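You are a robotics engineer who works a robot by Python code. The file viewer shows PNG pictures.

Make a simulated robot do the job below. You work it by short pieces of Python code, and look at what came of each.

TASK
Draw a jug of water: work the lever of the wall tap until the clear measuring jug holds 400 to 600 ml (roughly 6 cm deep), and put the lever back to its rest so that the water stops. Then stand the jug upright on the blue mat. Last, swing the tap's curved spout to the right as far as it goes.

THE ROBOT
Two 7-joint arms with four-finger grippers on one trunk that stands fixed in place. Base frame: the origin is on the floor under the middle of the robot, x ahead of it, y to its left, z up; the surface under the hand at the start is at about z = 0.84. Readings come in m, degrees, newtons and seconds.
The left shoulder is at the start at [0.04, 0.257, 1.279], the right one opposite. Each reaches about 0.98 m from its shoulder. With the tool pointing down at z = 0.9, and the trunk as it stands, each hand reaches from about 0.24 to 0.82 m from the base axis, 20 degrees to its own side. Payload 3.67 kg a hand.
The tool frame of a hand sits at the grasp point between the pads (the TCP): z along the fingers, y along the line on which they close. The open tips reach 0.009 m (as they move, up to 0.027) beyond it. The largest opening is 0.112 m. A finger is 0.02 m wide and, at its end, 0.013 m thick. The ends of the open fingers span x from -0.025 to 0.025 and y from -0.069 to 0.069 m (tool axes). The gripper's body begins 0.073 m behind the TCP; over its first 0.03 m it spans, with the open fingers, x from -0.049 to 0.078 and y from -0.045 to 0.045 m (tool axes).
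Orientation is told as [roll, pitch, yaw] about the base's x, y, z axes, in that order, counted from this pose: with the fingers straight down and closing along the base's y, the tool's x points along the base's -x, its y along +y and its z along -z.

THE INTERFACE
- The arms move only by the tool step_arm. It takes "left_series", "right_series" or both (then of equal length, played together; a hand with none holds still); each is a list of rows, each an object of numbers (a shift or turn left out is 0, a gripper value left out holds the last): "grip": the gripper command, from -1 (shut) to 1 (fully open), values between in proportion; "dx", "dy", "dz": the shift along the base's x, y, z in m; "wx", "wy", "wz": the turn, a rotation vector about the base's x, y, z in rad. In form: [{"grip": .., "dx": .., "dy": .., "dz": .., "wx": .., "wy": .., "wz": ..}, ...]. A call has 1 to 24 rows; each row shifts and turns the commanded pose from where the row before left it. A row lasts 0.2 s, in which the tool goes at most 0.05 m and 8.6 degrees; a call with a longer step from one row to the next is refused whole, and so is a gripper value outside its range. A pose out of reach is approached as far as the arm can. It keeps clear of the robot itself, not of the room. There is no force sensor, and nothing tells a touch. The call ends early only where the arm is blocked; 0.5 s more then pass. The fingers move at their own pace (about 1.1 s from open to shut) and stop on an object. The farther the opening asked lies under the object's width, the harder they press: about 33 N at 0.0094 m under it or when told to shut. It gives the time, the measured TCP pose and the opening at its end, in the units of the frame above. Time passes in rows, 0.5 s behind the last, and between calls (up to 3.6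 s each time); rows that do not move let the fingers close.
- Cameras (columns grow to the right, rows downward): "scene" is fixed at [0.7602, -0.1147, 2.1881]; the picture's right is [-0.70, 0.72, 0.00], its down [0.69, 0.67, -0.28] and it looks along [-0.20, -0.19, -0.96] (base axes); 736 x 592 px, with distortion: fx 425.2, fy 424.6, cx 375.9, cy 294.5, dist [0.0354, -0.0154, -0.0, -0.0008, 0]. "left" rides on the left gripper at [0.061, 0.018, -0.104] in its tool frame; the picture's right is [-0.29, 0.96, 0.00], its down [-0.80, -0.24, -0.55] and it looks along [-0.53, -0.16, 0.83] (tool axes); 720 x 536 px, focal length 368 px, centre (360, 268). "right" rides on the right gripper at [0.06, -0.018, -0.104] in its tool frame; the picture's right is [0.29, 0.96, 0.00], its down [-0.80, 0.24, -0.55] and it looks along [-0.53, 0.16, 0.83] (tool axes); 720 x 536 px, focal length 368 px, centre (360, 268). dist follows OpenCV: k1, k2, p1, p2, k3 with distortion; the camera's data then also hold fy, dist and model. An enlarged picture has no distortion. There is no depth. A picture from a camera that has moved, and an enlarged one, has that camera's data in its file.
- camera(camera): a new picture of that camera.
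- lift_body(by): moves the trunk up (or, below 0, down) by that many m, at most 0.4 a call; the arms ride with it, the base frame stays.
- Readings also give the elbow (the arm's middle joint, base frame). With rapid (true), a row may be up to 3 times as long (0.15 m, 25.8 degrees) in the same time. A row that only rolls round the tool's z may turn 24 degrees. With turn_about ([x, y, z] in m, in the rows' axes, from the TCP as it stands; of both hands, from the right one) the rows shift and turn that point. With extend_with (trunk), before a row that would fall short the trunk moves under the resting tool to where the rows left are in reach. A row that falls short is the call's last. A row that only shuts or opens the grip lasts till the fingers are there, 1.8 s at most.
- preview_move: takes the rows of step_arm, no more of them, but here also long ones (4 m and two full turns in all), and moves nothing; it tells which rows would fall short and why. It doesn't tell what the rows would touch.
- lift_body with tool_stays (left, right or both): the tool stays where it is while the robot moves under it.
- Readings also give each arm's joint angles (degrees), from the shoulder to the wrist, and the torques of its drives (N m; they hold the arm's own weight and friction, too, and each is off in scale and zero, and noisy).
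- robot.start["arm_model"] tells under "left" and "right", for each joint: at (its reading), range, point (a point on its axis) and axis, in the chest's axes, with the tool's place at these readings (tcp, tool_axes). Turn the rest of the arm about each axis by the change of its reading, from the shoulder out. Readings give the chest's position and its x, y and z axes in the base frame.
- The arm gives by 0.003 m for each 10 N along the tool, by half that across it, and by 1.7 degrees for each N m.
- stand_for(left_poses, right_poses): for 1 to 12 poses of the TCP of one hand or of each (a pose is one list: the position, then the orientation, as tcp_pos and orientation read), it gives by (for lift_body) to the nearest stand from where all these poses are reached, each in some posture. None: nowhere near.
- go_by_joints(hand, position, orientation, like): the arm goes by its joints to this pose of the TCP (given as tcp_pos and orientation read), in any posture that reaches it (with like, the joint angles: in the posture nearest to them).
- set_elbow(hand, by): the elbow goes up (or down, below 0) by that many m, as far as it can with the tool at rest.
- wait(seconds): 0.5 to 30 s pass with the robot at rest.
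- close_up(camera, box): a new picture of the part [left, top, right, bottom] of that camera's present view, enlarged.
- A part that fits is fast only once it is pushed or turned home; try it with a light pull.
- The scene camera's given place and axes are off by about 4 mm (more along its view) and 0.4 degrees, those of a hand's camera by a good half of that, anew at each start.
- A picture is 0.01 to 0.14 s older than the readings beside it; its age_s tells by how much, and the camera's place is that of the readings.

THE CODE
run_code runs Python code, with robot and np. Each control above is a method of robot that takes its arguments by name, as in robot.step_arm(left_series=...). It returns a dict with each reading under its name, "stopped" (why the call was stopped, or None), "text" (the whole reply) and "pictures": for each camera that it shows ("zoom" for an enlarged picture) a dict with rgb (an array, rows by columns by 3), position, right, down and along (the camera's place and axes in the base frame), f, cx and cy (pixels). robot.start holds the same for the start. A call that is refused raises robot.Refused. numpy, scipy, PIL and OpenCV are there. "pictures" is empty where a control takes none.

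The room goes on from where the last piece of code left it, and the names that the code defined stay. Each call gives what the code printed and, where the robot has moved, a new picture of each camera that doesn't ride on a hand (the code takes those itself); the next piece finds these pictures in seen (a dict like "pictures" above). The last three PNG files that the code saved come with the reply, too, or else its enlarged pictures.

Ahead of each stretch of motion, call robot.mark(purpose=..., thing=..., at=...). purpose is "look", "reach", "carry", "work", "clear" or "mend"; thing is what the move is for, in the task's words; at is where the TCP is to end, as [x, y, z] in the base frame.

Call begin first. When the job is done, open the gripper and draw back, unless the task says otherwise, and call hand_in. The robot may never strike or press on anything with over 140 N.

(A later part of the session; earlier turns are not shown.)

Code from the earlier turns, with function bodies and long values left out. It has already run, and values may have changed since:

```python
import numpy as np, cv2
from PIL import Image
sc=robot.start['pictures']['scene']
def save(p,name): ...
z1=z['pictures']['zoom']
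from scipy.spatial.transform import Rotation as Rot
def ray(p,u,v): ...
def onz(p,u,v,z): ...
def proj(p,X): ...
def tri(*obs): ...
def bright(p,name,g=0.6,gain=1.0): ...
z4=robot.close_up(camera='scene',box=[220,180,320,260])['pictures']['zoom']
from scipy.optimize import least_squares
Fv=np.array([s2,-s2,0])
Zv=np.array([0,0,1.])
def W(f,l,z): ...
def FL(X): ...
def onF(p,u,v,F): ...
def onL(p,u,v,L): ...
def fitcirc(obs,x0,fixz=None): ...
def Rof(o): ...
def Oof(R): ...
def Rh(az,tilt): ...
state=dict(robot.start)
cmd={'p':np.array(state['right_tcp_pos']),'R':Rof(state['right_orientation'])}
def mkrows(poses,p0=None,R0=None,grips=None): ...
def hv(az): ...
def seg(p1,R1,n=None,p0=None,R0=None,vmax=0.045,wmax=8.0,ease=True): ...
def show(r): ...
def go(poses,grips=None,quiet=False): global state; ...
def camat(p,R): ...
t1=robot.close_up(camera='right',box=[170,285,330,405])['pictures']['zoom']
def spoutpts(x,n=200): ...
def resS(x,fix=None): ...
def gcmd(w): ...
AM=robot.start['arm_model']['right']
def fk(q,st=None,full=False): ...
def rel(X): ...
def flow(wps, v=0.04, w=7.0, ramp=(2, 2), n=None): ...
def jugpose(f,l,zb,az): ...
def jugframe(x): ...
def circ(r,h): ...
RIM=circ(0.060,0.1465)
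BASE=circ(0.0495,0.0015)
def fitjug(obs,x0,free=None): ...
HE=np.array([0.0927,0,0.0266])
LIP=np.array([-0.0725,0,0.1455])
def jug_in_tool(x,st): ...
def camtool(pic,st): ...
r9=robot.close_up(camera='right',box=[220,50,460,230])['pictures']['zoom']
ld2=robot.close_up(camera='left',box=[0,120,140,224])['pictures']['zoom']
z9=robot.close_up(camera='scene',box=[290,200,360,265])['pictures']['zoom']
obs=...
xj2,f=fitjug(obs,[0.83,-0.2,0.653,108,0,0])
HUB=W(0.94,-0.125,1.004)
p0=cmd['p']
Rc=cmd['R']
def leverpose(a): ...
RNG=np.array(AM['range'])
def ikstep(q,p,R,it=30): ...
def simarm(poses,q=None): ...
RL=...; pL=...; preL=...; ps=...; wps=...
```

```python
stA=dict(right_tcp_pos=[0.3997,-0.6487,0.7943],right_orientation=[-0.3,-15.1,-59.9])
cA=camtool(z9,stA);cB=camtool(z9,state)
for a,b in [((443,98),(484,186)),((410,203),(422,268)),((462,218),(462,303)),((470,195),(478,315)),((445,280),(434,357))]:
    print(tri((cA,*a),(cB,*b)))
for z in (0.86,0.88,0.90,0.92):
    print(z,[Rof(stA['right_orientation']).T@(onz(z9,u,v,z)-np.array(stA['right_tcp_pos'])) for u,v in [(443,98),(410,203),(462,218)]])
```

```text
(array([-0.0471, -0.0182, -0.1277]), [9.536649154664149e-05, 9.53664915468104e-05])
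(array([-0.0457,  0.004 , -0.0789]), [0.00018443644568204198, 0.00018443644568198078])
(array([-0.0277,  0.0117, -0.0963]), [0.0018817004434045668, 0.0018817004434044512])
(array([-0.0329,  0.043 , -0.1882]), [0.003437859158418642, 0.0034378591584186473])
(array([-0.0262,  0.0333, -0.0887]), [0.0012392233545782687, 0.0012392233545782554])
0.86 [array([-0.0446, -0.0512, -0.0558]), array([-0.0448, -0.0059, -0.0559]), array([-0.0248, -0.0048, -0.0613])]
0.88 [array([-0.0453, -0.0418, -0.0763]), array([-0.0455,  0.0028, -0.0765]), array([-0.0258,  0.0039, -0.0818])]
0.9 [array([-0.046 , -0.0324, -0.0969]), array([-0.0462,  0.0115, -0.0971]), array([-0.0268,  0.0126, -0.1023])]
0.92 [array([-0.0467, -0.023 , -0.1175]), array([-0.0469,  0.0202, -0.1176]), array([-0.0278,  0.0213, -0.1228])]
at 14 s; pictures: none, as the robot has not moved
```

```python
def boxpts(xr,yr,zr,n=5):
    return np.array([[x,y,z] for x in np.linspace(*xr,n) for y in np.linspace(*yr,n) for z in np.linspace(*zr,n)])
def sph(c,r,n=200):
    i=np.arange(n)+.5;ph=np.arccos(1-2*i/n);t=np.pi*(1+5**.5)*i
    return np.array(c)+r*np.stack([np.cos(t)*np.sin(ph),np.sin(t)*np.sin(ph),np.cos(ph)],1)
def handpts(w):
    return np.vstack([boxpts((-0.049,0.035),(-0.045,0.045),(-0.14,-0.073)),boxpts((0.04,0.092),(-0.05,0.01),(-0.125,-0.075)),sph((0,0,-0.221),0.062),sph((0,0,-0.16),0.048),
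      boxpts((-0.03,0.03),(w/2,max(0.045,w/2+0.028)),(-0.073,-0.02)),boxpts((-0.03,0.03),(-max(0.045,w/2+0.028),-w/2),(-0.073,-0.02)),
      boxpts((-0.025,0.025),(w/2,w/2+0.014),(-0.02,0.026)),boxpts((-0.025,0.025),(-w/2-0.014,-w/2),(-0.02,0.026))])
SP=spoutpts([0.9857,-0.2,1.155,0.0786,0,0.011],40)
from scipy.spatial.distance import cdist
HUBP=np.array([W(f,-0.125,1.004) for f in np.linspace(0.94,1.04,20)]+[W(0.985,l,1.004) for l in np.linspace(-0.125,-0.275,20)])
RL=Rh(112,57);pL=W(0.932,-0.1245,0.946);preL=pL-RL[:,2]*0.06
for a in (-45,-30,-15,0,15,30,45,60):
    p,R=leverpose(a);P=handpts(0.01)@R.T+p;Q=FL(P)
    print(a,'stream',np.hypot(Q[:,0]-0.828,Q[:,1]+0.2).min().round(3),'spout',(cdist(P,SP).min()-0.013).round(3),'body',(cdist(P,HUBP).min()-0.015).round(3),'zmin',Q[:,2].min().round(3))
wps=[(p0-Rc[:,2]*0.03+[0,0,0.025],Rc),(W(0.768,-0.128,0.905),Rh(110,33)),(W(0.825,-0.1,0.966),Rh(112,50)),(preL,RL)]
ps=flow(wps,v=0.04,w=7.5);print(len(ps))
for p,R in ps:
    P=handpts(0.05)@R.T+p;print(FL(p),(cdist(P,SP).min()-0.013).round(3),(cdist(P,HUBP).min()-0.015).round(3))
print(robot.preview_move(right_series=mkrows(ps+[leverpose(a) for a in (0,15,30,45,60)]))['text'])
```

```text
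-45 stream 0.018 spout 0.039 body 0.008 zmin 0.899
-30 stream 0.032 spout 0.053 body 0.008 zmin 0.895
-15 stream 0.05 spout 0.067 body 0.008 zmin 0.899
0 stream 0.063 spout 0.068 body 0.008 zmin 0.91
15 stream 0.054 spout 0.058 body 0.008 zmin 0.909
30 stream 0.041 spout 0.053 body 0.008 zmin 0.913
45 stream 0.029 spout 0.032 body 0.008 zmin 0.924
60 stream 0.021 spout 0.015 body 0.008 zmin 0.94
10
[ 0.7488 -0.1581  0.7854] 0.142 0.182
[ 0.7431 -0.1555  0.8095] 0.136 0.178
[ 0.7442 -0.1487  0.846 ] 0.128 0.164
[ 0.7556 -0.1377  0.8797] 0.129 0.149
[ 0.7714 -0.1254  0.9113] 0.116 0.137
[ 0.7907 -0.1116  0.939 ] 0.102 0.112
[ 0.8145 -0.1012  0.9606] 0.089 0.083
[ 0.849  -0.1004  0.9737] 0.075 0.049
[ 0.8734 -0.1027  0.978 ] 0.07 0.029
[ 0.8857 -0.1048  0.9787] 0.068 0.022
every row is in reach
at 14 s; pictures: scene
```

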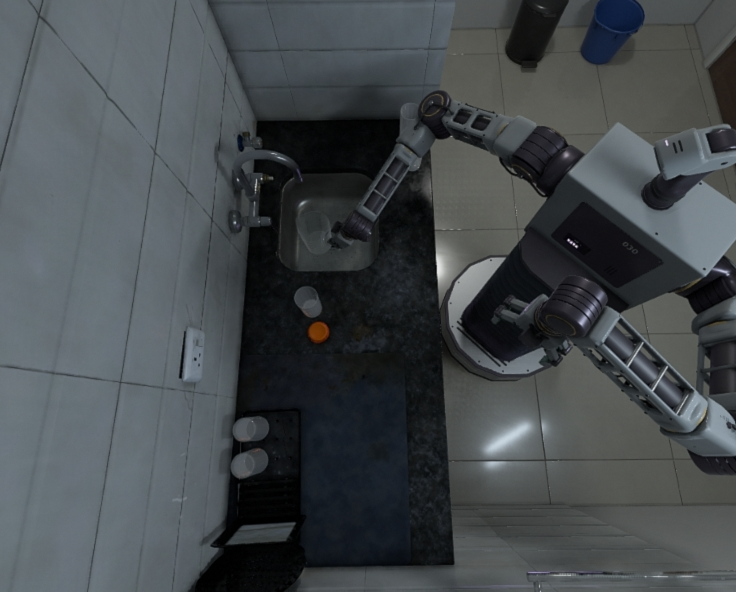

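```python
robot.mark(purpose='clear',thing='measuring jug',at=list(ps[2][0]))
r=go([(cmd['p'],cmd['R'])],grips=[gcmd(0.05)])
robot.mark(purpose='reach',thing='lever of the wall tap',at=list(pL))
r=go(ps)
R6p=robot.camera(camera='right')['pictures']['right'];bright(R6p,'a.png',0.8,1.1)
le=robot.close_up(camera='left',box=[0,135,120,225])['pictures']['zoom']; bright(le,'b.png',0.7,1.3)
z10=robot.close_up(camera='scene',box=[220,150,400,290])['pictures']['zoom']; bright(z10,'c.png',0.6,1.3)
```

```text
t 14.7 stopped None pos [0.4201, -0.6431, 0.7748] FL [ 0.7518 -0.1577  0.7748] ori [0.0, -24.4, -71.9] open 0.0505
  q [-21.3, 64.8, -1.4, 97.1, -144.0, 68.0, -91.3] tau [8.08, 17.9, 10.44, 5.71, -0.81, 0.08, -0.06] elbow [ 0.4178 -0.3968  1.1263] chest [0.0042, -0.0025, 1.2779]
  err [-0.0012  0.0011  0.0011] [0.0906 0.1783 0.1   ]
t 18.0 stopped None pos [0.5511, -0.7001, 0.9818] FL [ 0.8847 -0.1054  0.9818] ori [0.1, -57.0, -68.2] open 0.0505
  q [13.3, 75.8, -27.0, 98.1, -164.3, 78.1, -84.5] tau [12.86, 20.06, 11.91, 4.07, -1.43, 0.1, -0.07] elbow [ 0.486  -0.3553  1.1888] chest [0.0046, -0.0028, 1.2801]
  err [-0.0009 -0.0005  0.0031] [ 0.0501 -0.0214 -0.1161]
at 18 s; pictures: scene, a.png, b.png, c.png
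```

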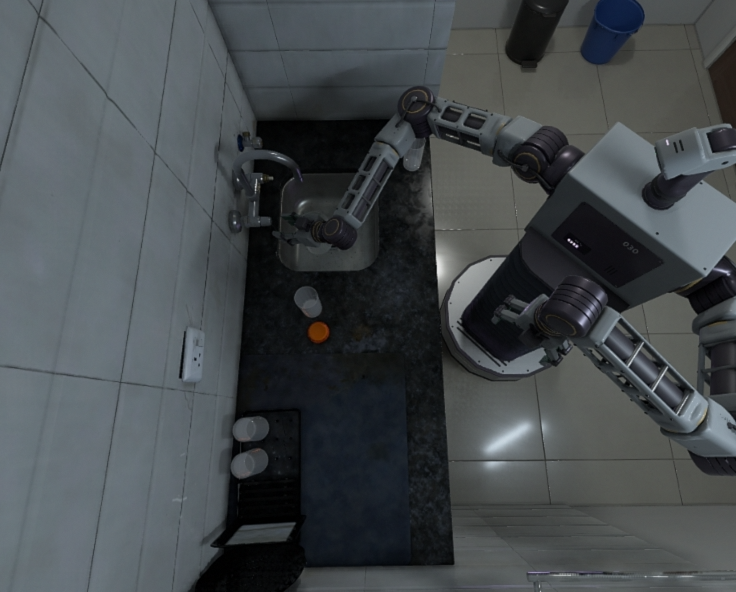

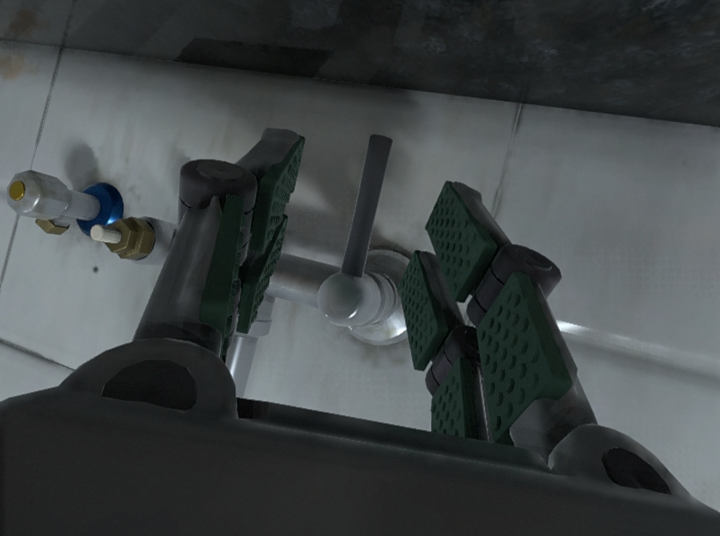

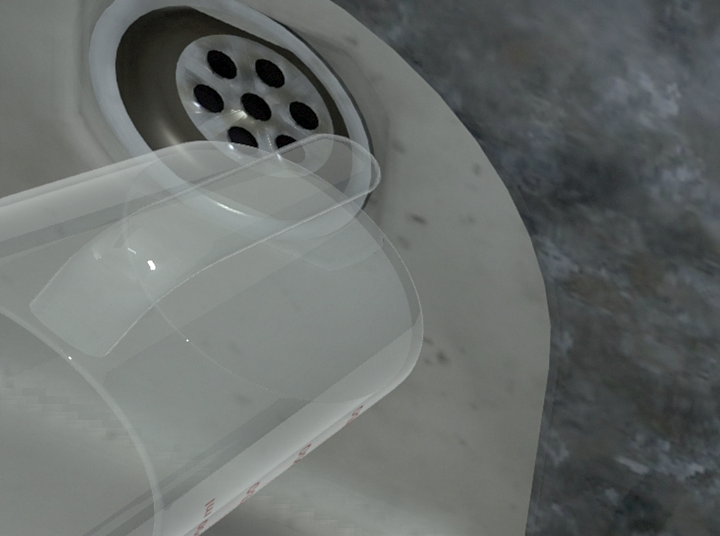

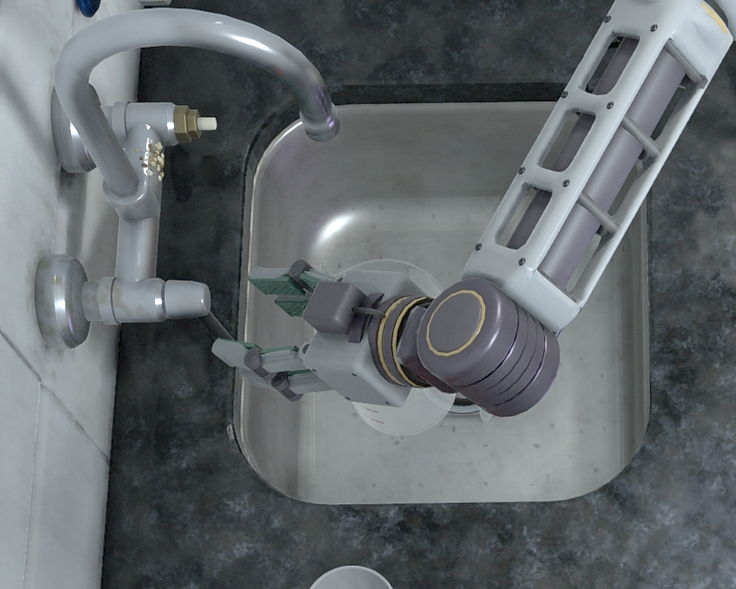

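```python
t2=robot.close_up(camera='right',box=[220,120,540,360])['pictures']['zoom']; bright(t2,'a.png',0.7,1.2)
for n,o in dict(hub=[(z4,372,303),(t1,417,246),(R6p,339,298)],hubR=[(t1,417,246),(R6p,339,298)],lever=[(z4,412,384),(t1,467,74),(R6p,381,137)],leverR=[(t1,467,72),(R6p,381,137)],flange=[(t1,485,392),(R6p,382,296)]).items():
    X,e=tri(*o);print(n,FL(X),np.round(e,4))
print(FL(onL(R6p,353,272,-0.125)),FL(onF(R6p,353,272,0.944)),FL(onF(R6p,342,272,0.944)),FL(onF(R6p,364,275,0.944)))
```

```text
hub [ 0.9311 -0.1246  1.0031] [0.0009 0.0013 0.0022]
hubR [ 0.9324 -0.1246  1.0028] [0.0017 0.0017]
lever [ 0.9317 -0.124   0.9258] [0.0004 0.0024 0.0027]
leverR [ 0.9331 -0.1244  0.9246] [0.0024 0.0024]
flange [ 1.0434 -0.1248  1.003 ] [0.0027 0.0027]
[ 0.9539 -0.125   0.9891] [ 0.944  -0.1224  0.9891] [ 0.944  -0.1279  0.9904] [ 0.944  -0.1165  0.9892]
at 18 s; pictures: a.png
```

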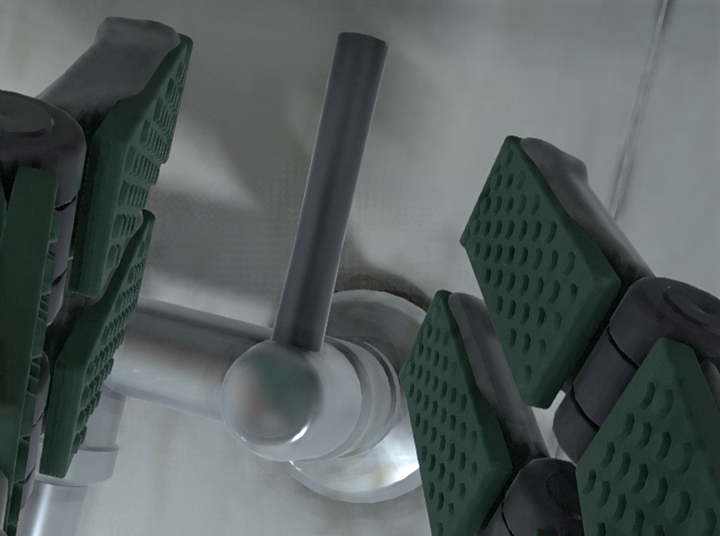

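```python
HUB=W(0.94,-0.1238,1.003)
pL=W(0.933,-0.1232,0.943)
robot.mark(purpose='reach',thing='lever of the wall tap',at=list(pL))
ps=seg(pL,RL,n=4)
r=go(ps+[(pL,RL)],grips=[gcmd(0.042),gcmd(0.036),gcmd(0.03),gcmd(0.03),gcmd(0.006)])
R7p=robot.camera(camera='right')['pictures']['right'];bright(R7p,'a.png',0.7,1.2)
z10=robot.close_up(camera='scene',box=[220,150,400,290])['pictures']['zoom']; bright(z10,'c.png',0.6,1.3)
```

```text
t 20.1 stopped None pos [0.5763, -0.744, 0.9457] FL [ 0.9336 -0.1186  0.9457] ori [-1.1, -56.9, -66.4] open 0.0112
  q [27.6, 74.0, -43.2, 86.1, -163.7, 69.5, -85.3] tau [11.93, 22.32, 9.92, -0.75, -0.87, 2.6, 0.29] elbow [ 0.5013 -0.3335  1.1865] chest [0.0078, -0.0025, 1.2763]
  err [0.0006 0.0046 0.0027] [-0.5177  0.3193  0.678 ]
at 20 s; pictures: scene, a.png, c.png
```

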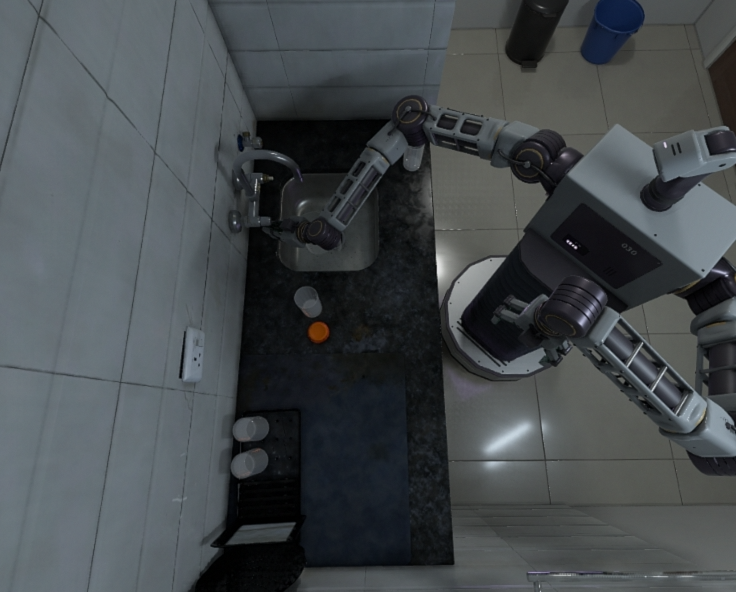

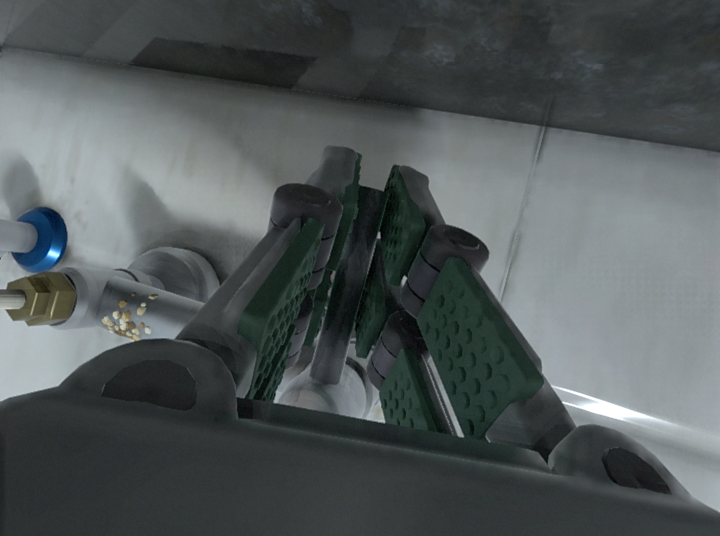

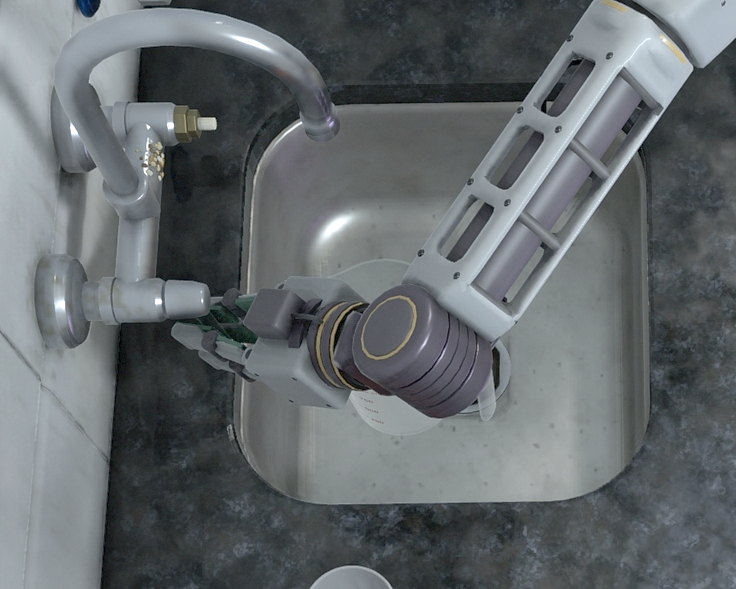

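```python
t3=robot.close_up(camera='right',box=[200,140,540,420])['pictures']['zoom']; bright(t3,'a.png',0.6,1.4)
print(FL(onF(R7p,371,189,0.932)),FL(onF(R7p,325,383,0.944)),FL(onF(R7p,312,380,0.944)),FL(onF(R7p,338,384,0.944)))
print('stem',FL(tri((R6p,96,233),(z1,379,286))[0]),'valve',tri((R6p,100,207),(R7p,40,238)))
print(proj(R7p,[W(0.932,-0.1235,0.9255),W(0.944,-0.123,0.989),W(0.931,-0.124,1.003)]))
p,R=fk(state['right_joint angles']);print(FL(p),Oof(R))
```

```text
[ 0.932  -0.1191  0.9247] [ 0.944  -0.1206  0.9932] [ 0.944  -0.1256  0.9937] [ 0.944  -0.1159  0.9921]
stem [ 0.9323 -0.2726  1.0031] valve (array([ 0.4521, -1.0246,  0.989 ]), [0.0013819168356887339, 0.001381916835688973])
[[357.8059 188.7474]
 [321.8527 369.5179]
 [295.1436 418.5202]]
[ 0.9309 -0.1196  0.95  ] [ -0.9698 -57.091  -66.6586]
at 20 s; pictures: a.png
```

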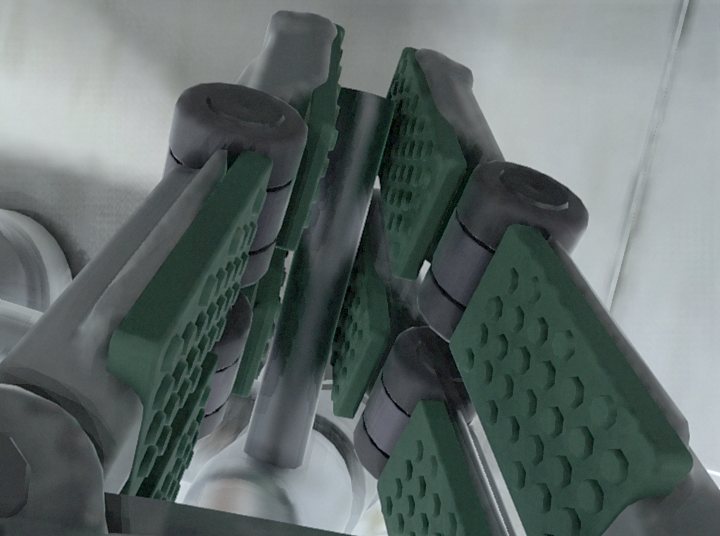

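```python
print(FL(tri((R6p,381,137),(R7p,371,189),(t1,467,72),(z4,412,384))[0]),FL(tri((R6p,353,272),(R7p,325,383),(t1,434,228))[0]))
HUB=W(0.94,-0.1215,1.002)
pL=W(0.933,-0.1205,0.943)
LB=[0,135,120,225]
le0=robot.close_up(camera='left',box=LB)['pictures']['zoom']
robot.mark(purpose='work',thing='lever of the wall tap',at=list(leverpose(20)[0]))
r=go([leverpose(a) for a in (2.5,7,12.5,17.5,20)])
rr=robot.close_up(camera='left',box=LB);le=rr['pictures']['zoom'];print(rr.get('time'),rr['text'][:200])
bright(le,'b.png',0.7,1.3)
```

```text
[ 0.9316 -0.1227  0.9255] [ 0.9385 -0.1215  0.9908]
t 21.5 stopped None pos [0.5901, -0.7316, 0.9498] FL [ 0.9346 -0.1001  0.9498] ori [26.0, -45.8, -88.2] open 0.0112
  q [23.3, 79.0, -39.4, 88.9, -154.1, 56.9, -72.9] tau [10.31, 20.27, 9.66, 2.17, -0.22, 1.47, 0.26] elbow [ 0.4933 -0.3547  1.2061] chest [0.0063, -0.0039, 1.2766]
  err [0.0016 0.0003 0.0029] [-0.4833  0.2796  0.401 ]
None 5.95 times; it has an f, cx and cy of its own
at 22 s; pictures: scene, b.png
```

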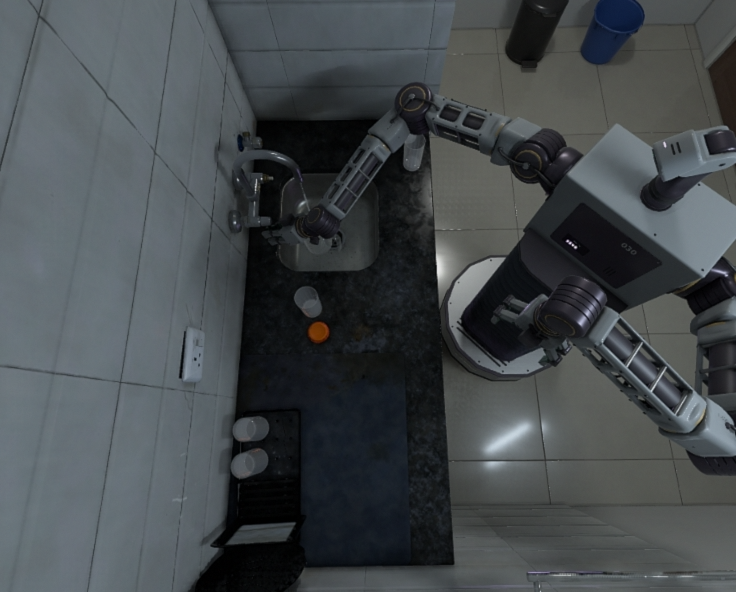

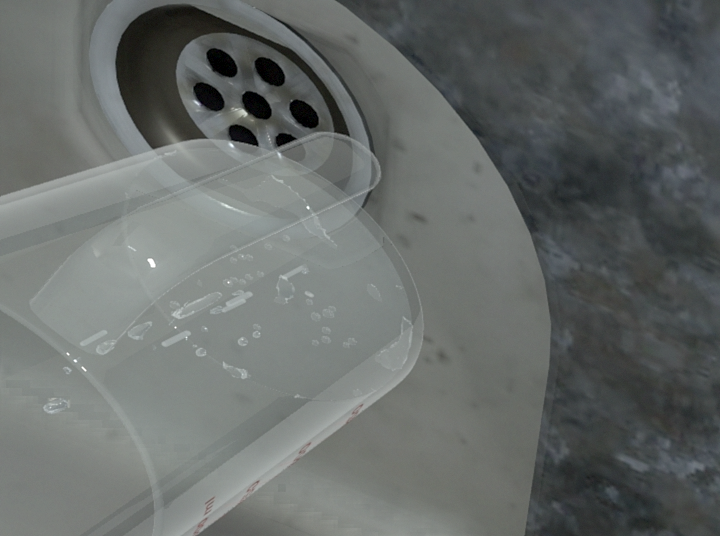

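```python
def levelpic(le,name,xj_=None):
    a=np.asarray(le['rgb']).astype(float)/255;a=np.clip((a-0.12)*3.2,0,1)
    im=(a*255).astype(np.uint8).copy()
    o_,B=jugframe(xj2 if xj_ is None else xj_)
    for h,c in((0.0404,(0,255,0)),(0.068,(255,255,0)),(0.0957,(255,0,0))):
        uv=proj(le,circ(0.0475+0.0105*h/0.1465,h)[::30]@B.T+o_)
        for u,v in uv: cv2.circle(im,(int(u),int(v)),1,c,-1)
    Image.fromarray(im).save(name)
le=robot.close_up(camera='left',box=LB)['pictures']['zoom']
bright(le,'b.png',0.7,1.3);levelpic(le,'c.png')
```

```text
at 24 s; pictures: b.png, c.png
```

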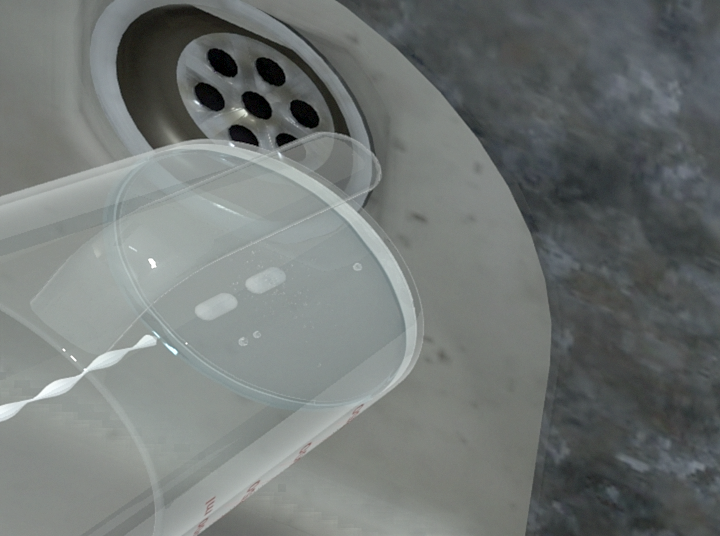

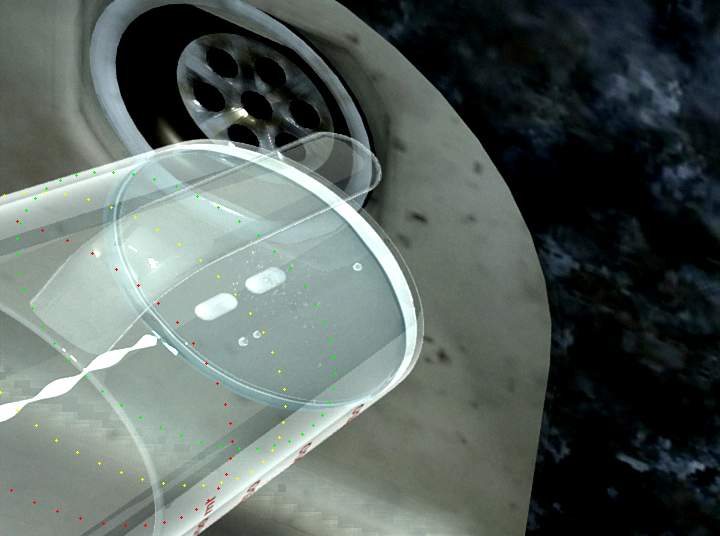

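```python
log=[]
r=robot.wait(seconds=7);state=r;print(r['time'])
le=robot.close_up(camera='left',box=LB)['pictures']['zoom'];log.append((r['time'],le))
# shift the model so that it fits this camera's view of the empty jug
obsL=[(le0,BASE,[(200,141),(290,160),(360,205),(410,275),(424,330),(405,378)]),(le0,RIM,[(0,305),(70,355),(130,430),(162,510)])]
def rs(d):
    x=xj2.copy();x[:3]+=d;x[4:]=0;o_,B=jugframe(x);out=[]
    for p,M,pts in obsL:
        P=M@B.T+o_
        for u,v in pts:
            o,dd=ray(p,u,v);out.append(np.linalg.norm(np.cross(P-o,dd),axis=1).min())
    return np.r_[out,0.1*d]
dL=least_squares(rs,[0.001,0.001,0.001]).x;xL=xj2.copy();xL[:3]+=dL;xL[4:]=0;print(dL,rs(dL))
bright(le,'b.png',0.7,1.3);levelpic(le,'c.png',xL)
```

```text
30.8
[-0.0023  0.0043 -0.0039] [ 0.      0.0001  0.0003  0.0004  0.0001  0.0002  0.0002  0.0004  0.0005
  0.0002 -0.0002  0.0004 -0.0004]
at 31 s; pictures: scene, b.png, c.png
```

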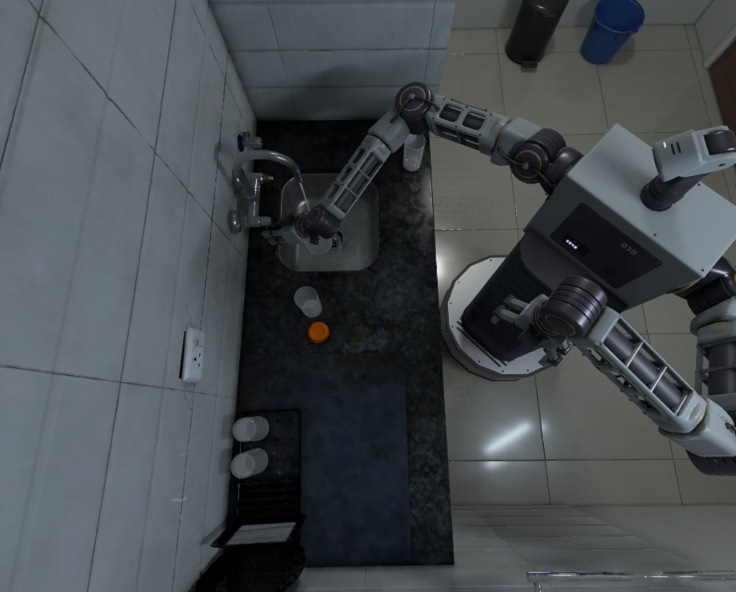

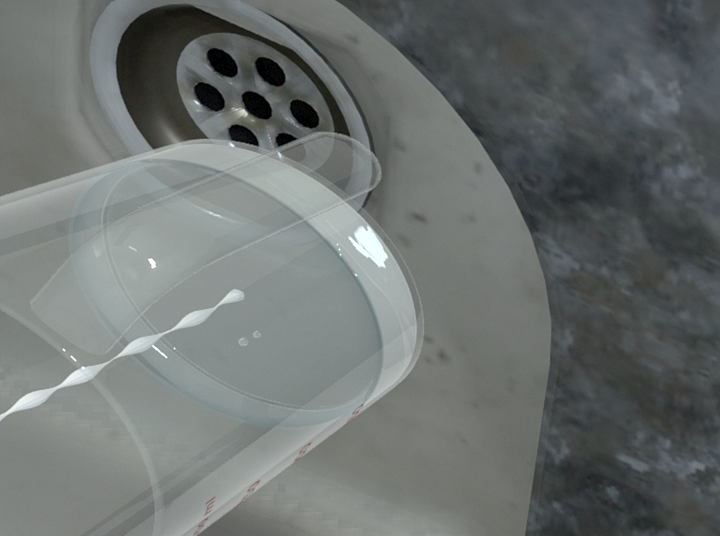

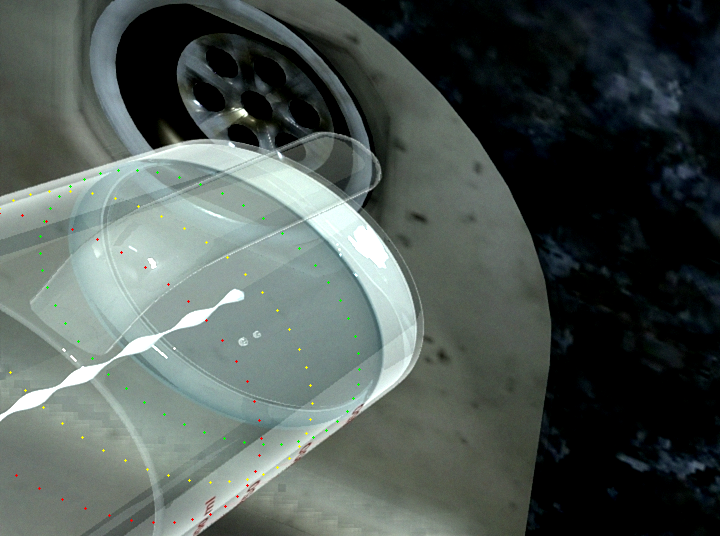

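```python
r=robot.wait(seconds=15);state=r;print(r['time'])
le=robot.close_up(camera='left',box=LB)['pictures']['zoom'];log.append((r['time'],le))
bright(le,'b.png',0.7,1.3);levelpic(le,'c.png',xL)
```

```text
47.6
at 48 s; pictures: scene, b.png, c.png
```

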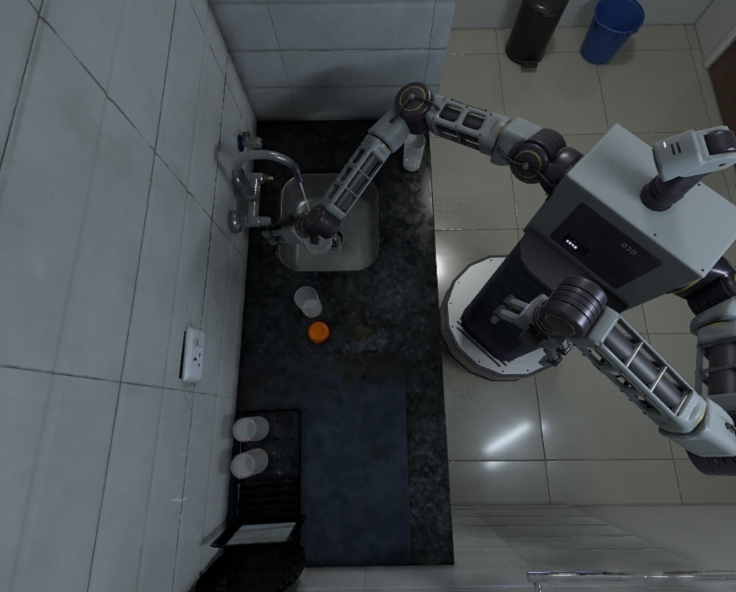

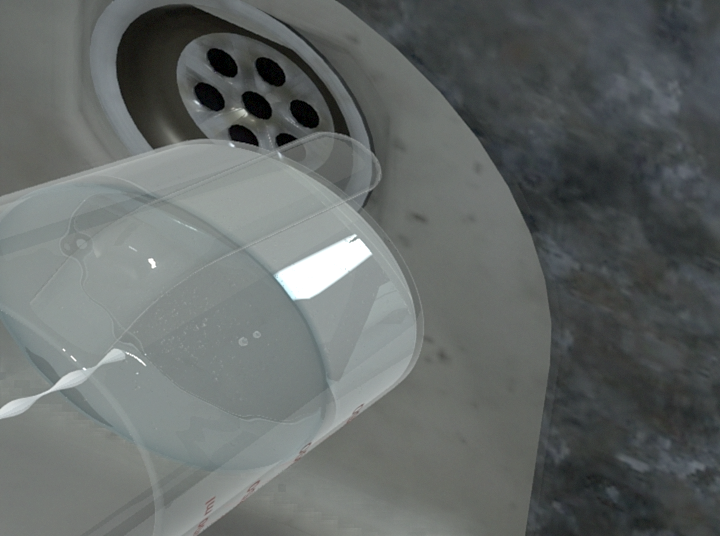

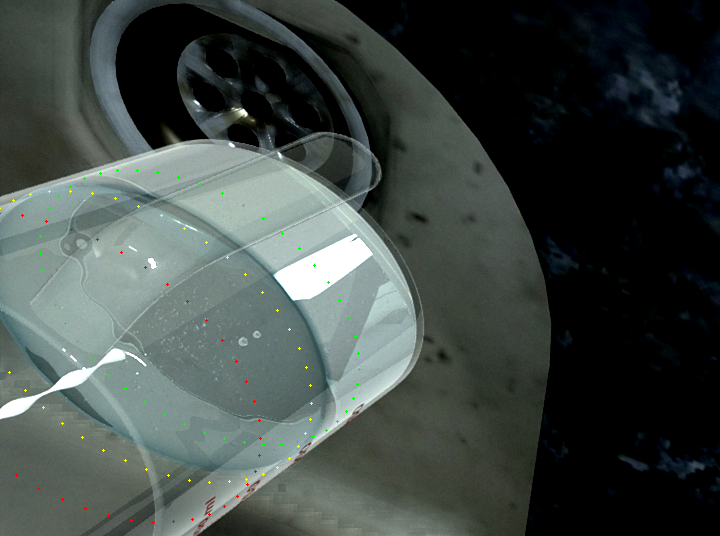

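```python
r=robot.wait(seconds=3.3);print(r['time'])
robot.mark(purpose='work',thing='lever of the wall tap',at=list(leverpose(-2)[0]))
r=go([leverpose(a) for a in (16.5,10,4,0,-2)])
le=robot.close_up(camera='left',box=LB)['pictures']['zoom'];log.append((r['time'],le))
levelpic(le,'c.png',xL)
R8p=robot.camera(camera='right')['pictures']['right'];bright(R8p,'a.png',0.7,1.2)
z10=robot.close_up(camera='scene',box=[220,150,400,290])['pictures']['zoom']; bright(z10,'b.png',0.6,1.3)
```

```text
50.9
t 52.4 stopped None pos [0.5755, -0.7457, 0.9448] FL [ 0.9342 -0.1203  0.9448] ori [-3.5, -57.7, -64.8] open 0.0112
  q [30.0, 74.1, -46.5, 85.9, -164.3, 70.4, -84.8] tau [10.06, 21.32, 8.78, 1.18, -0.37, 2.74, 0.11] elbow [ 0.5034 -0.3293  1.1857] chest [0.0079, -0.0031, 1.2785]
  err [0.0012 0.0022 0.0018] [-0.0132  0.0419  0.252 ]
at 52 s; pictures: scene, c.png, a.png, b.png
```

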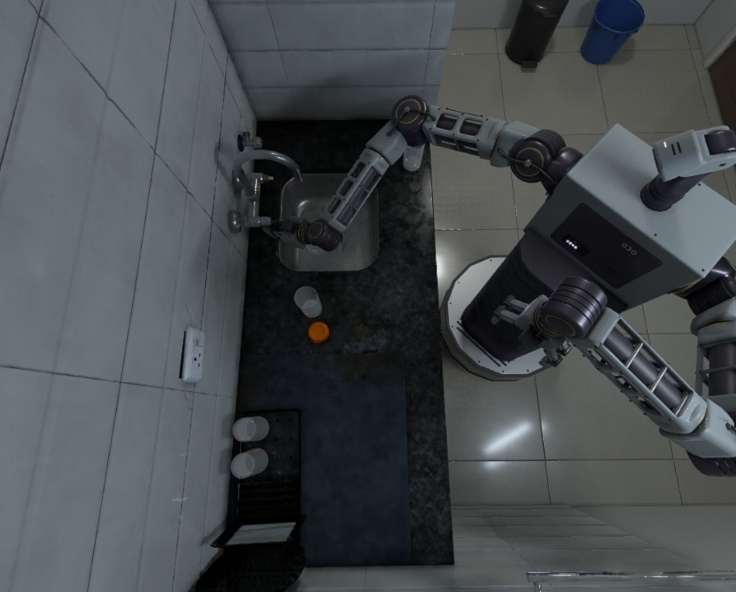

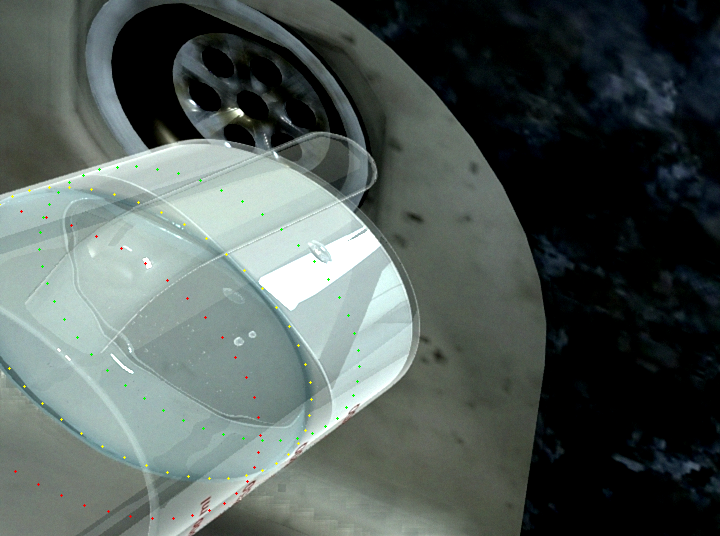

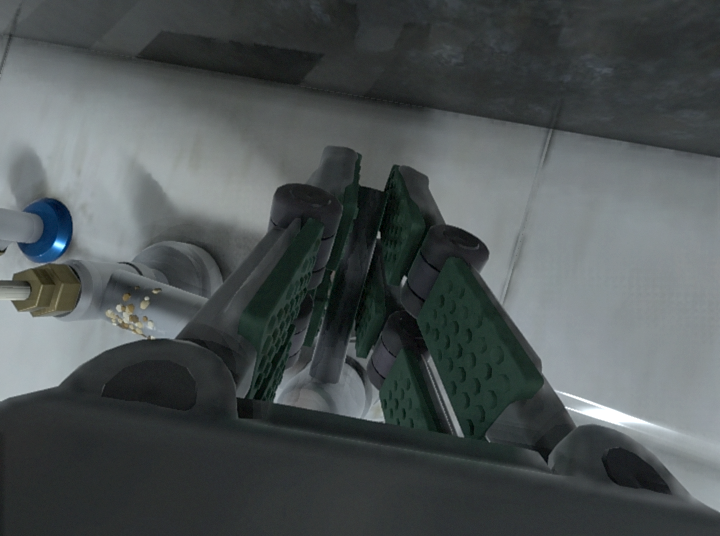

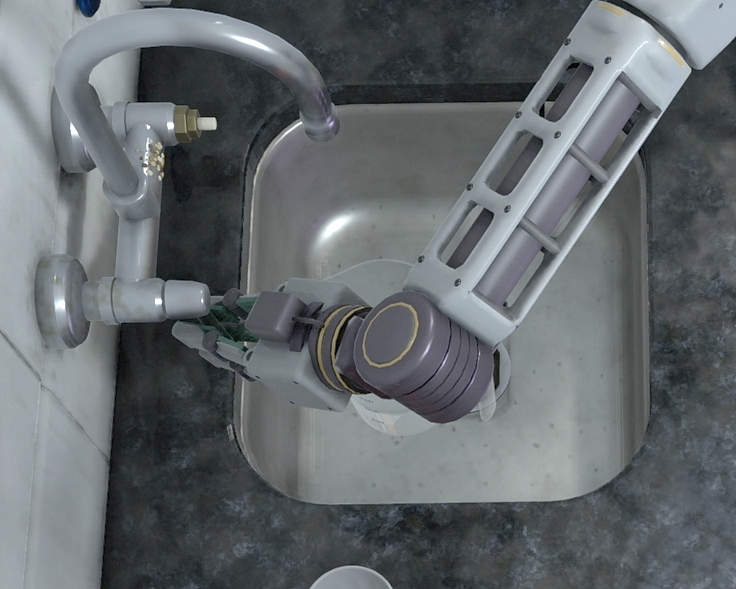

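```python
def Rp(psi,lean):
    e=hv(psi);a=np.radians(lean);z=-(Zv*np.cos(a)+e*np.sin(a));x=hv(psi-90);return np.stack([x,np.cross(z,x),z],1)
JS=W(0.8325,-0.202,0);PSI=170
pP=JS+0.054*hv(PSI)+[0,0,0.781];RP=Rp(PSI,4)
pc,Rc=cmd['p'],cmd['R']
pC=JS+0.062*hv(PSI)+[0,0,0.848];RC=Rp(PSI,17)
wps=[(pc-Rc[:,2]*0.05,Rc),(W(0.815,-0.135,0.945),Rot.from_rotvec(0.45*Rot.from_matrix(RC@Rc.T).as_rotvec()).as_matrix()@Rc),(W(0.778,-0.215,0.885),Rot.from_rotvec(0.88*Rot.from_matrix(RC@Rc.T).as_rotvec()).as_matrix()@Rc),(pC,RC)]
ps=flow(wps,v=0.04,w=7.5);print(len(ps))
JR=circ(0.06,0.1465)[::20]+W(0.8325,-0.202,0.6527)
def clr(ps,w):
    for p,R in ps:
        P=handpts(w)@R.T+p;print(FL(p),'spout',(cdist(P,SP).min()-0.013).round(3),'tap',(cdist(P,HUBP).min()-0.015).round(3),'rim',cdist(P,JR).min().round(3),'Fmin',FL(P[P[:,2]<0.86])[:,0].min().round(3) if (P[:,2]<0.86).any() else None)
ps2=seg(pP,RP,n=4,p0=pC,R0=RC)
clr(ps+ps2,0.05)
print(robot.preview_move(right_series=mkrows(ps+ps2))['text'])
_=simarm((ps+ps2)[1::2])
le=robot.close_up(camera='left',box=LB)['pictures']['zoom'];bright(le,'b.png',0.7,1.3)
```

```text
13
[ 0.9245 -0.1176  0.9504] spout 0.075 tap 0.019 rim 0.118 Fmin None
[ 0.907  -0.1083  0.9647] spout 0.075 tap 0.02 rim 0.134 Fmin None
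[ 0.8725 -0.1074  0.9678] spout 0.073 tap 0.032 rim 0.134 Fmin None
[ 0.8518 -0.1135  0.9627] spout 0.07 tap 0.046 rim 0.126 Fmin None
[ 0.8372 -0.1201  0.9572] spout 0.069 tap 0.057 rim 0.118 Fmin None
[ 0.8246 -0.1277  0.9509] spout 0.072 tap 0.068 rim 0.11 Fmin None
[ 0.8124 -0.1374  0.9432] spout 0.07 tap 0.077 rim 0.102 Fmin None
[ 0.7997 -0.1536  0.9325] spout 0.06 tap 0.087 rim 0.091 Fmin None
[ 0.7883 -0.1749  0.9186] spout 0.044 tap 0.104 rim 0.08 Fmin None
[ 0.7803 -0.198   0.9013] spout 0.048 tap 0.125 rim 0.067 Fmin None
[ 0.7781 -0.2193  0.8796] spout 0.048 tap 0.145 rim 0.05 Fmin 0.738
[ 0.7801 -0.2318  0.8587] spout 0.054 tap 0.156 rim 0.032 Fmin 0.733
[ 0.7817 -0.2376  0.848 ] spout 0.058 tap 0.155 rim 0.025 Fmin 0.718
[ 0.7828 -0.2368  0.8368] spout 0.053 tap 0.153 rim 0.019 Fmin 0.717
[ 0.785  -0.2353  0.8145] spout 0.047 tap 0.148 rim 0.02 Fmin 0.718
[ 0.7872 -0.2337  0.7922] spout 0.046 tap 0.135 rim 0.02 Fmin 0.72
[ 0.7883 -0.233   0.781 ] spout 0.05 tap 0.125 rim 0.018 Fmin 0.69
every row is in reach
[  30.   76.  -46.   91. -163.   75.  -84.] elbow [ 0.5014 -0.3364  1.1952] wrist [ 0.7361 -0.0316  1.0828]
[  25.   84.  -45.  102. -152.   76.  -75.] elbow [ 0.491  -0.3637  1.2336] wrist [ 0.6965 -0.0445  1.1048]
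[  23.   91.  -45.  105. -137.   68.  -69.] elbow [ 0.4809 -0.3808  1.2733] wrist [ 0.6944 -0.0768  1.1226]
[  21.  100.  -49.  106. -122.   55.  -65.] elbow [ 0.4661 -0.394   1.3185] wrist [ 0.6961 -0.1277  1.1264]
[  21.  106.  -57.  103. -102.   38.  -72.] elbow [ 0.4518 -0.4013  1.3496] wrist [ 0.7034 -0.2026  1.1089]
[ 22. 103. -65.  93. -78.  31. -91.] elbow [ 0.4545 -0.4028  1.3329] wrist [ 0.7237 -0.264   1.0704]
[ 22. 100. -65.  89. -75.  33. -95.] elbow [ 0.4619 -0.3991  1.3125] wrist [ 0.7365 -0.2693  1.0509]
[ 23.  90. -62.  79. -81.  45. -95.] elbow [ 0.4796 -0.3813  1.2566] wrist [ 0.7677 -0.2474  1.0123]
at 52 s; pictures: scene, b.png
```

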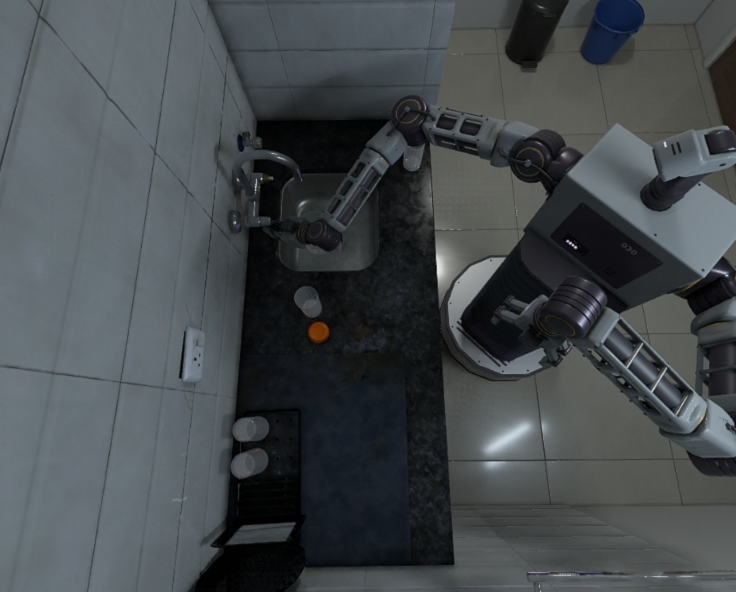

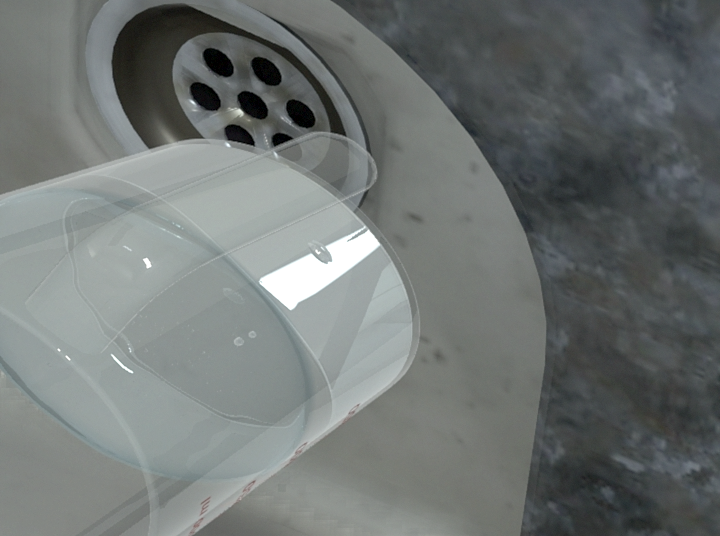

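```python
robot.mark(purpose='clear',thing='lever of the wall tap',at=list(ps[2][0]))
r=go([(cmd['p'],cmd['R'])],grips=[gcmd(0.05)])
robot.mark(purpose='reach',thing='measuring jug',at=list(pP))
r=go(ps)
R9p=robot.camera(camera='right')['pictures']['right'];bright(R9p,'a.png',0.7,1.2)
z11=robot.close_up(camera='scene',box=[220,180,320,260])['pictures']['zoom']; bright(z11,'b.png',0.55,1.3)
z12=robot.close_up(camera='scene',box=[290,200,360,265])['pictures']['zoom']; bright(z12,'c.png',0.7,1.6)
```

```text
t 53.5 stopped None pos [0.5707, -0.7448, 0.9468] FL [ 0.9302 -0.1231  0.9468] ori [-3.6, -57.7, -64.7] open 0.0499
  q [31.6, 75.1, -49.3, 86.5, -163.5, 70.2, -83.8] tau [14.23, 18.76, 11.64, 2.76, -1.34, 0.19, -0.07] elbow [ 0.4996 -0.3326  1.1905] chest [0.0057, -0.0034, 1.2779]
  err [-0.0028 -0.0005  0.0038] [-0.0635  0.06    0.2675]
t 56.5 stopped None pos [0.3837, -0.7183, 0.8521] FL [ 0.7792 -0.2366  0.8521] ori [17.0, 0.1, -99.9] open 0.0499
  q [25.6, 103.1, -68.5, 92.3, -74.3, 31.0, -94.9] tau [6.77, 22.55, 9.46, -1.72, -0.15, -0.35, -0.07] elbow [ 0.4473 -0.4077  1.3284] chest [0.0044, -0.0035, 1.2767]
  err [-0.0025  0.001   0.0041] [0.0819 0.0574 0.1   ]
at 57 s; pictures: scene, a.png, b.png, c.png
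```

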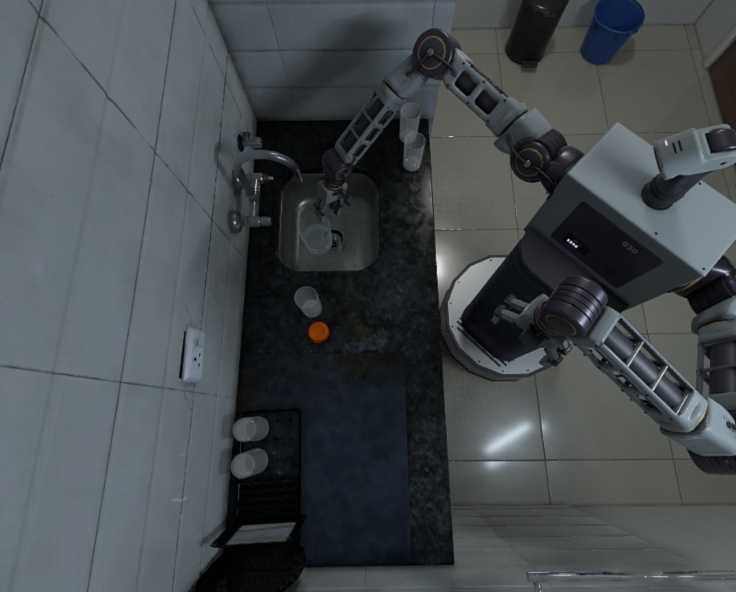

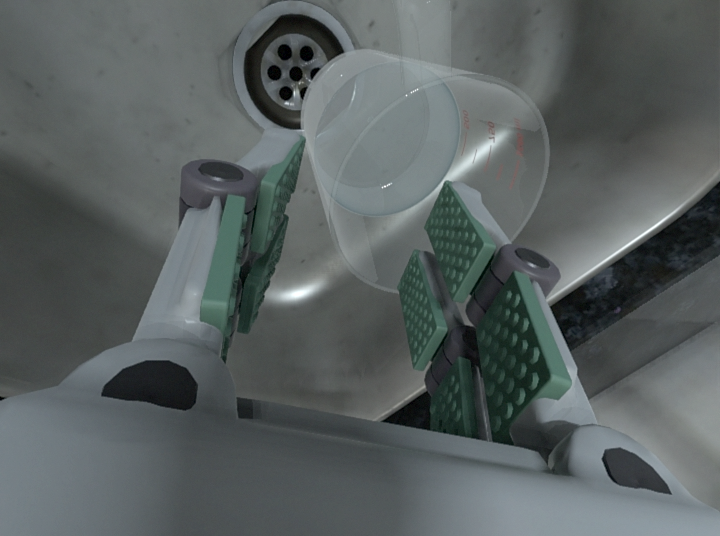

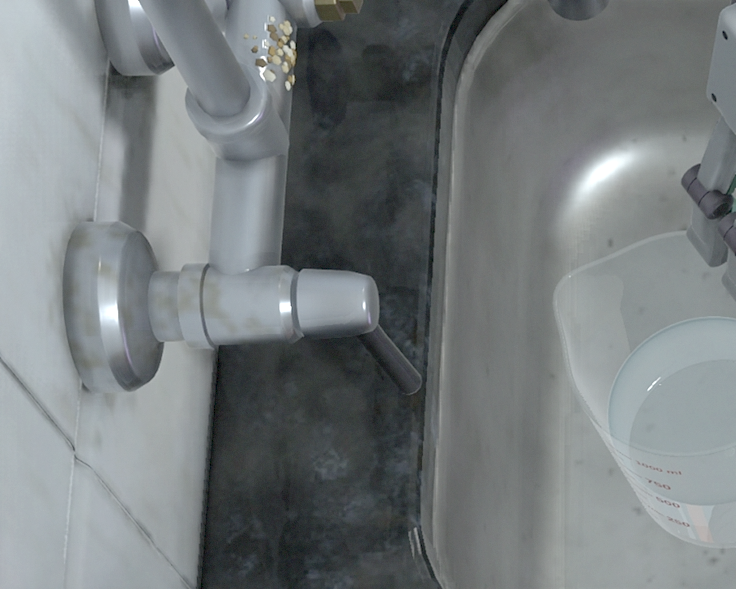

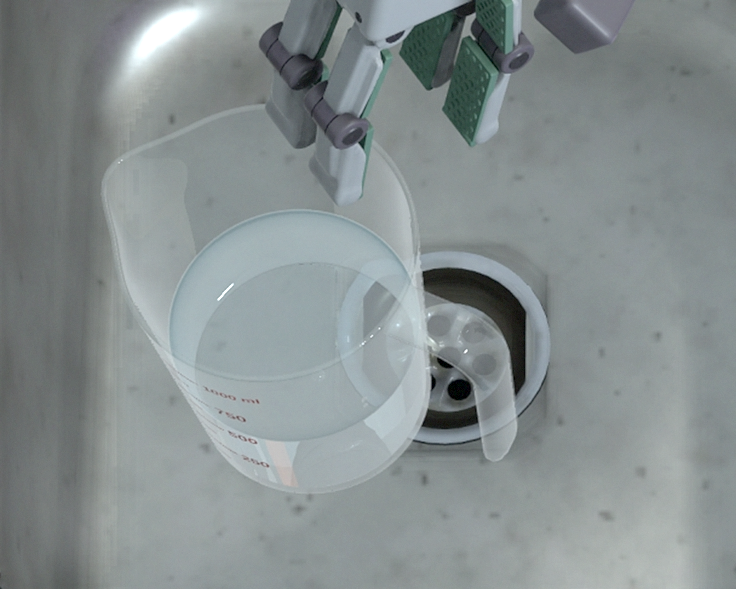

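```python
obs=[(z12,RIM,[(265,104),(385,150),(412,205),(240,380),(162,346),(330,366),(395,310)]),(z12,BASE,[(315,494),(375,478),(412,442),(258,481)]),(z12,LIP,[(103,175)]),(z12,HE,[(497,457)]),
 (R9p,RIM,[(329,205),(352,135),(420,89),(549,150),(538,195),(520,96),(337,250)]),(R9p,BASE,[(302,115),(320,72),(360,50)])]
xj3,f=fitjug(obs,[0.83,-0.2,0.653,108,0,0]);print(xj3,np.sqrt(np.mean(f**2)))
x,f=fitcirc([(R9p,[(329,205),(352,135),(420,89),(549,150),(538,195),(520,96)])],[0.44,-0.73,0.06],fixz=0.799);print(FL([x[0],x[1],0]),x[2],f)
o_,B=jugframe(xj3);print(FL(o_+B[:,2]*0.1465))
```

```text
[  0.8316  -0.202    0.6519 108.484    0.028   -0.2762] 0.0010730869835135334
[ 0.8298 -0.2024  0.    ] 0.05907293212105438 [-0.0009  0.0019 -0.001   0.0013 -0.0005 -0.0008]
[ 0.8313 -0.2027  0.7984]
at 57 s; pictures: none, as the robot has not moved
```

```python
JS=W(0.831,-0.2023,0)
pP=JS+0.0535*hv(PSI)+[0,0,0.779]
robot.mark(purpose='reach',thing='measuring jug',at=list(pP))
ps2=seg(pP,RP,n=4)
r=go(ps2+[(pP,RP)],grips=[None,None,gcmd(0.04),gcmd(0.032),-1])
stP=state
R10p=robot.camera(camera='right')['pictures']['right'];bright(R10p,'a.png',0.7,1.2)
z13=robot.close_up(camera='scene',box=[290,200,360,265])['pictures']['zoom']; bright(z13,'c.png',0.7,1.6)
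```

```text
t 58.4 stopped None pos [0.3886, -0.7211, 0.7809] FL [ 0.7847 -0.2351  0.7809] ori [3.8, 0.3, -99.9] open 0.009
  q [25.1, 88.2, -63.6, 77.2, -81.3, 48.1, -94.8] tau [8.52, 22.09, 8.86, -0.55, -0.04, 0.12, -0.09] elbow [ 0.4797 -0.3787  1.2479] chest [0.0047, -0.0035, 1.2767]
  err [-0.0025 -0.0021  0.0019] [0.1307 0.336  0.1005]
at 58 s; pictures: scene, a.png, c.png
```

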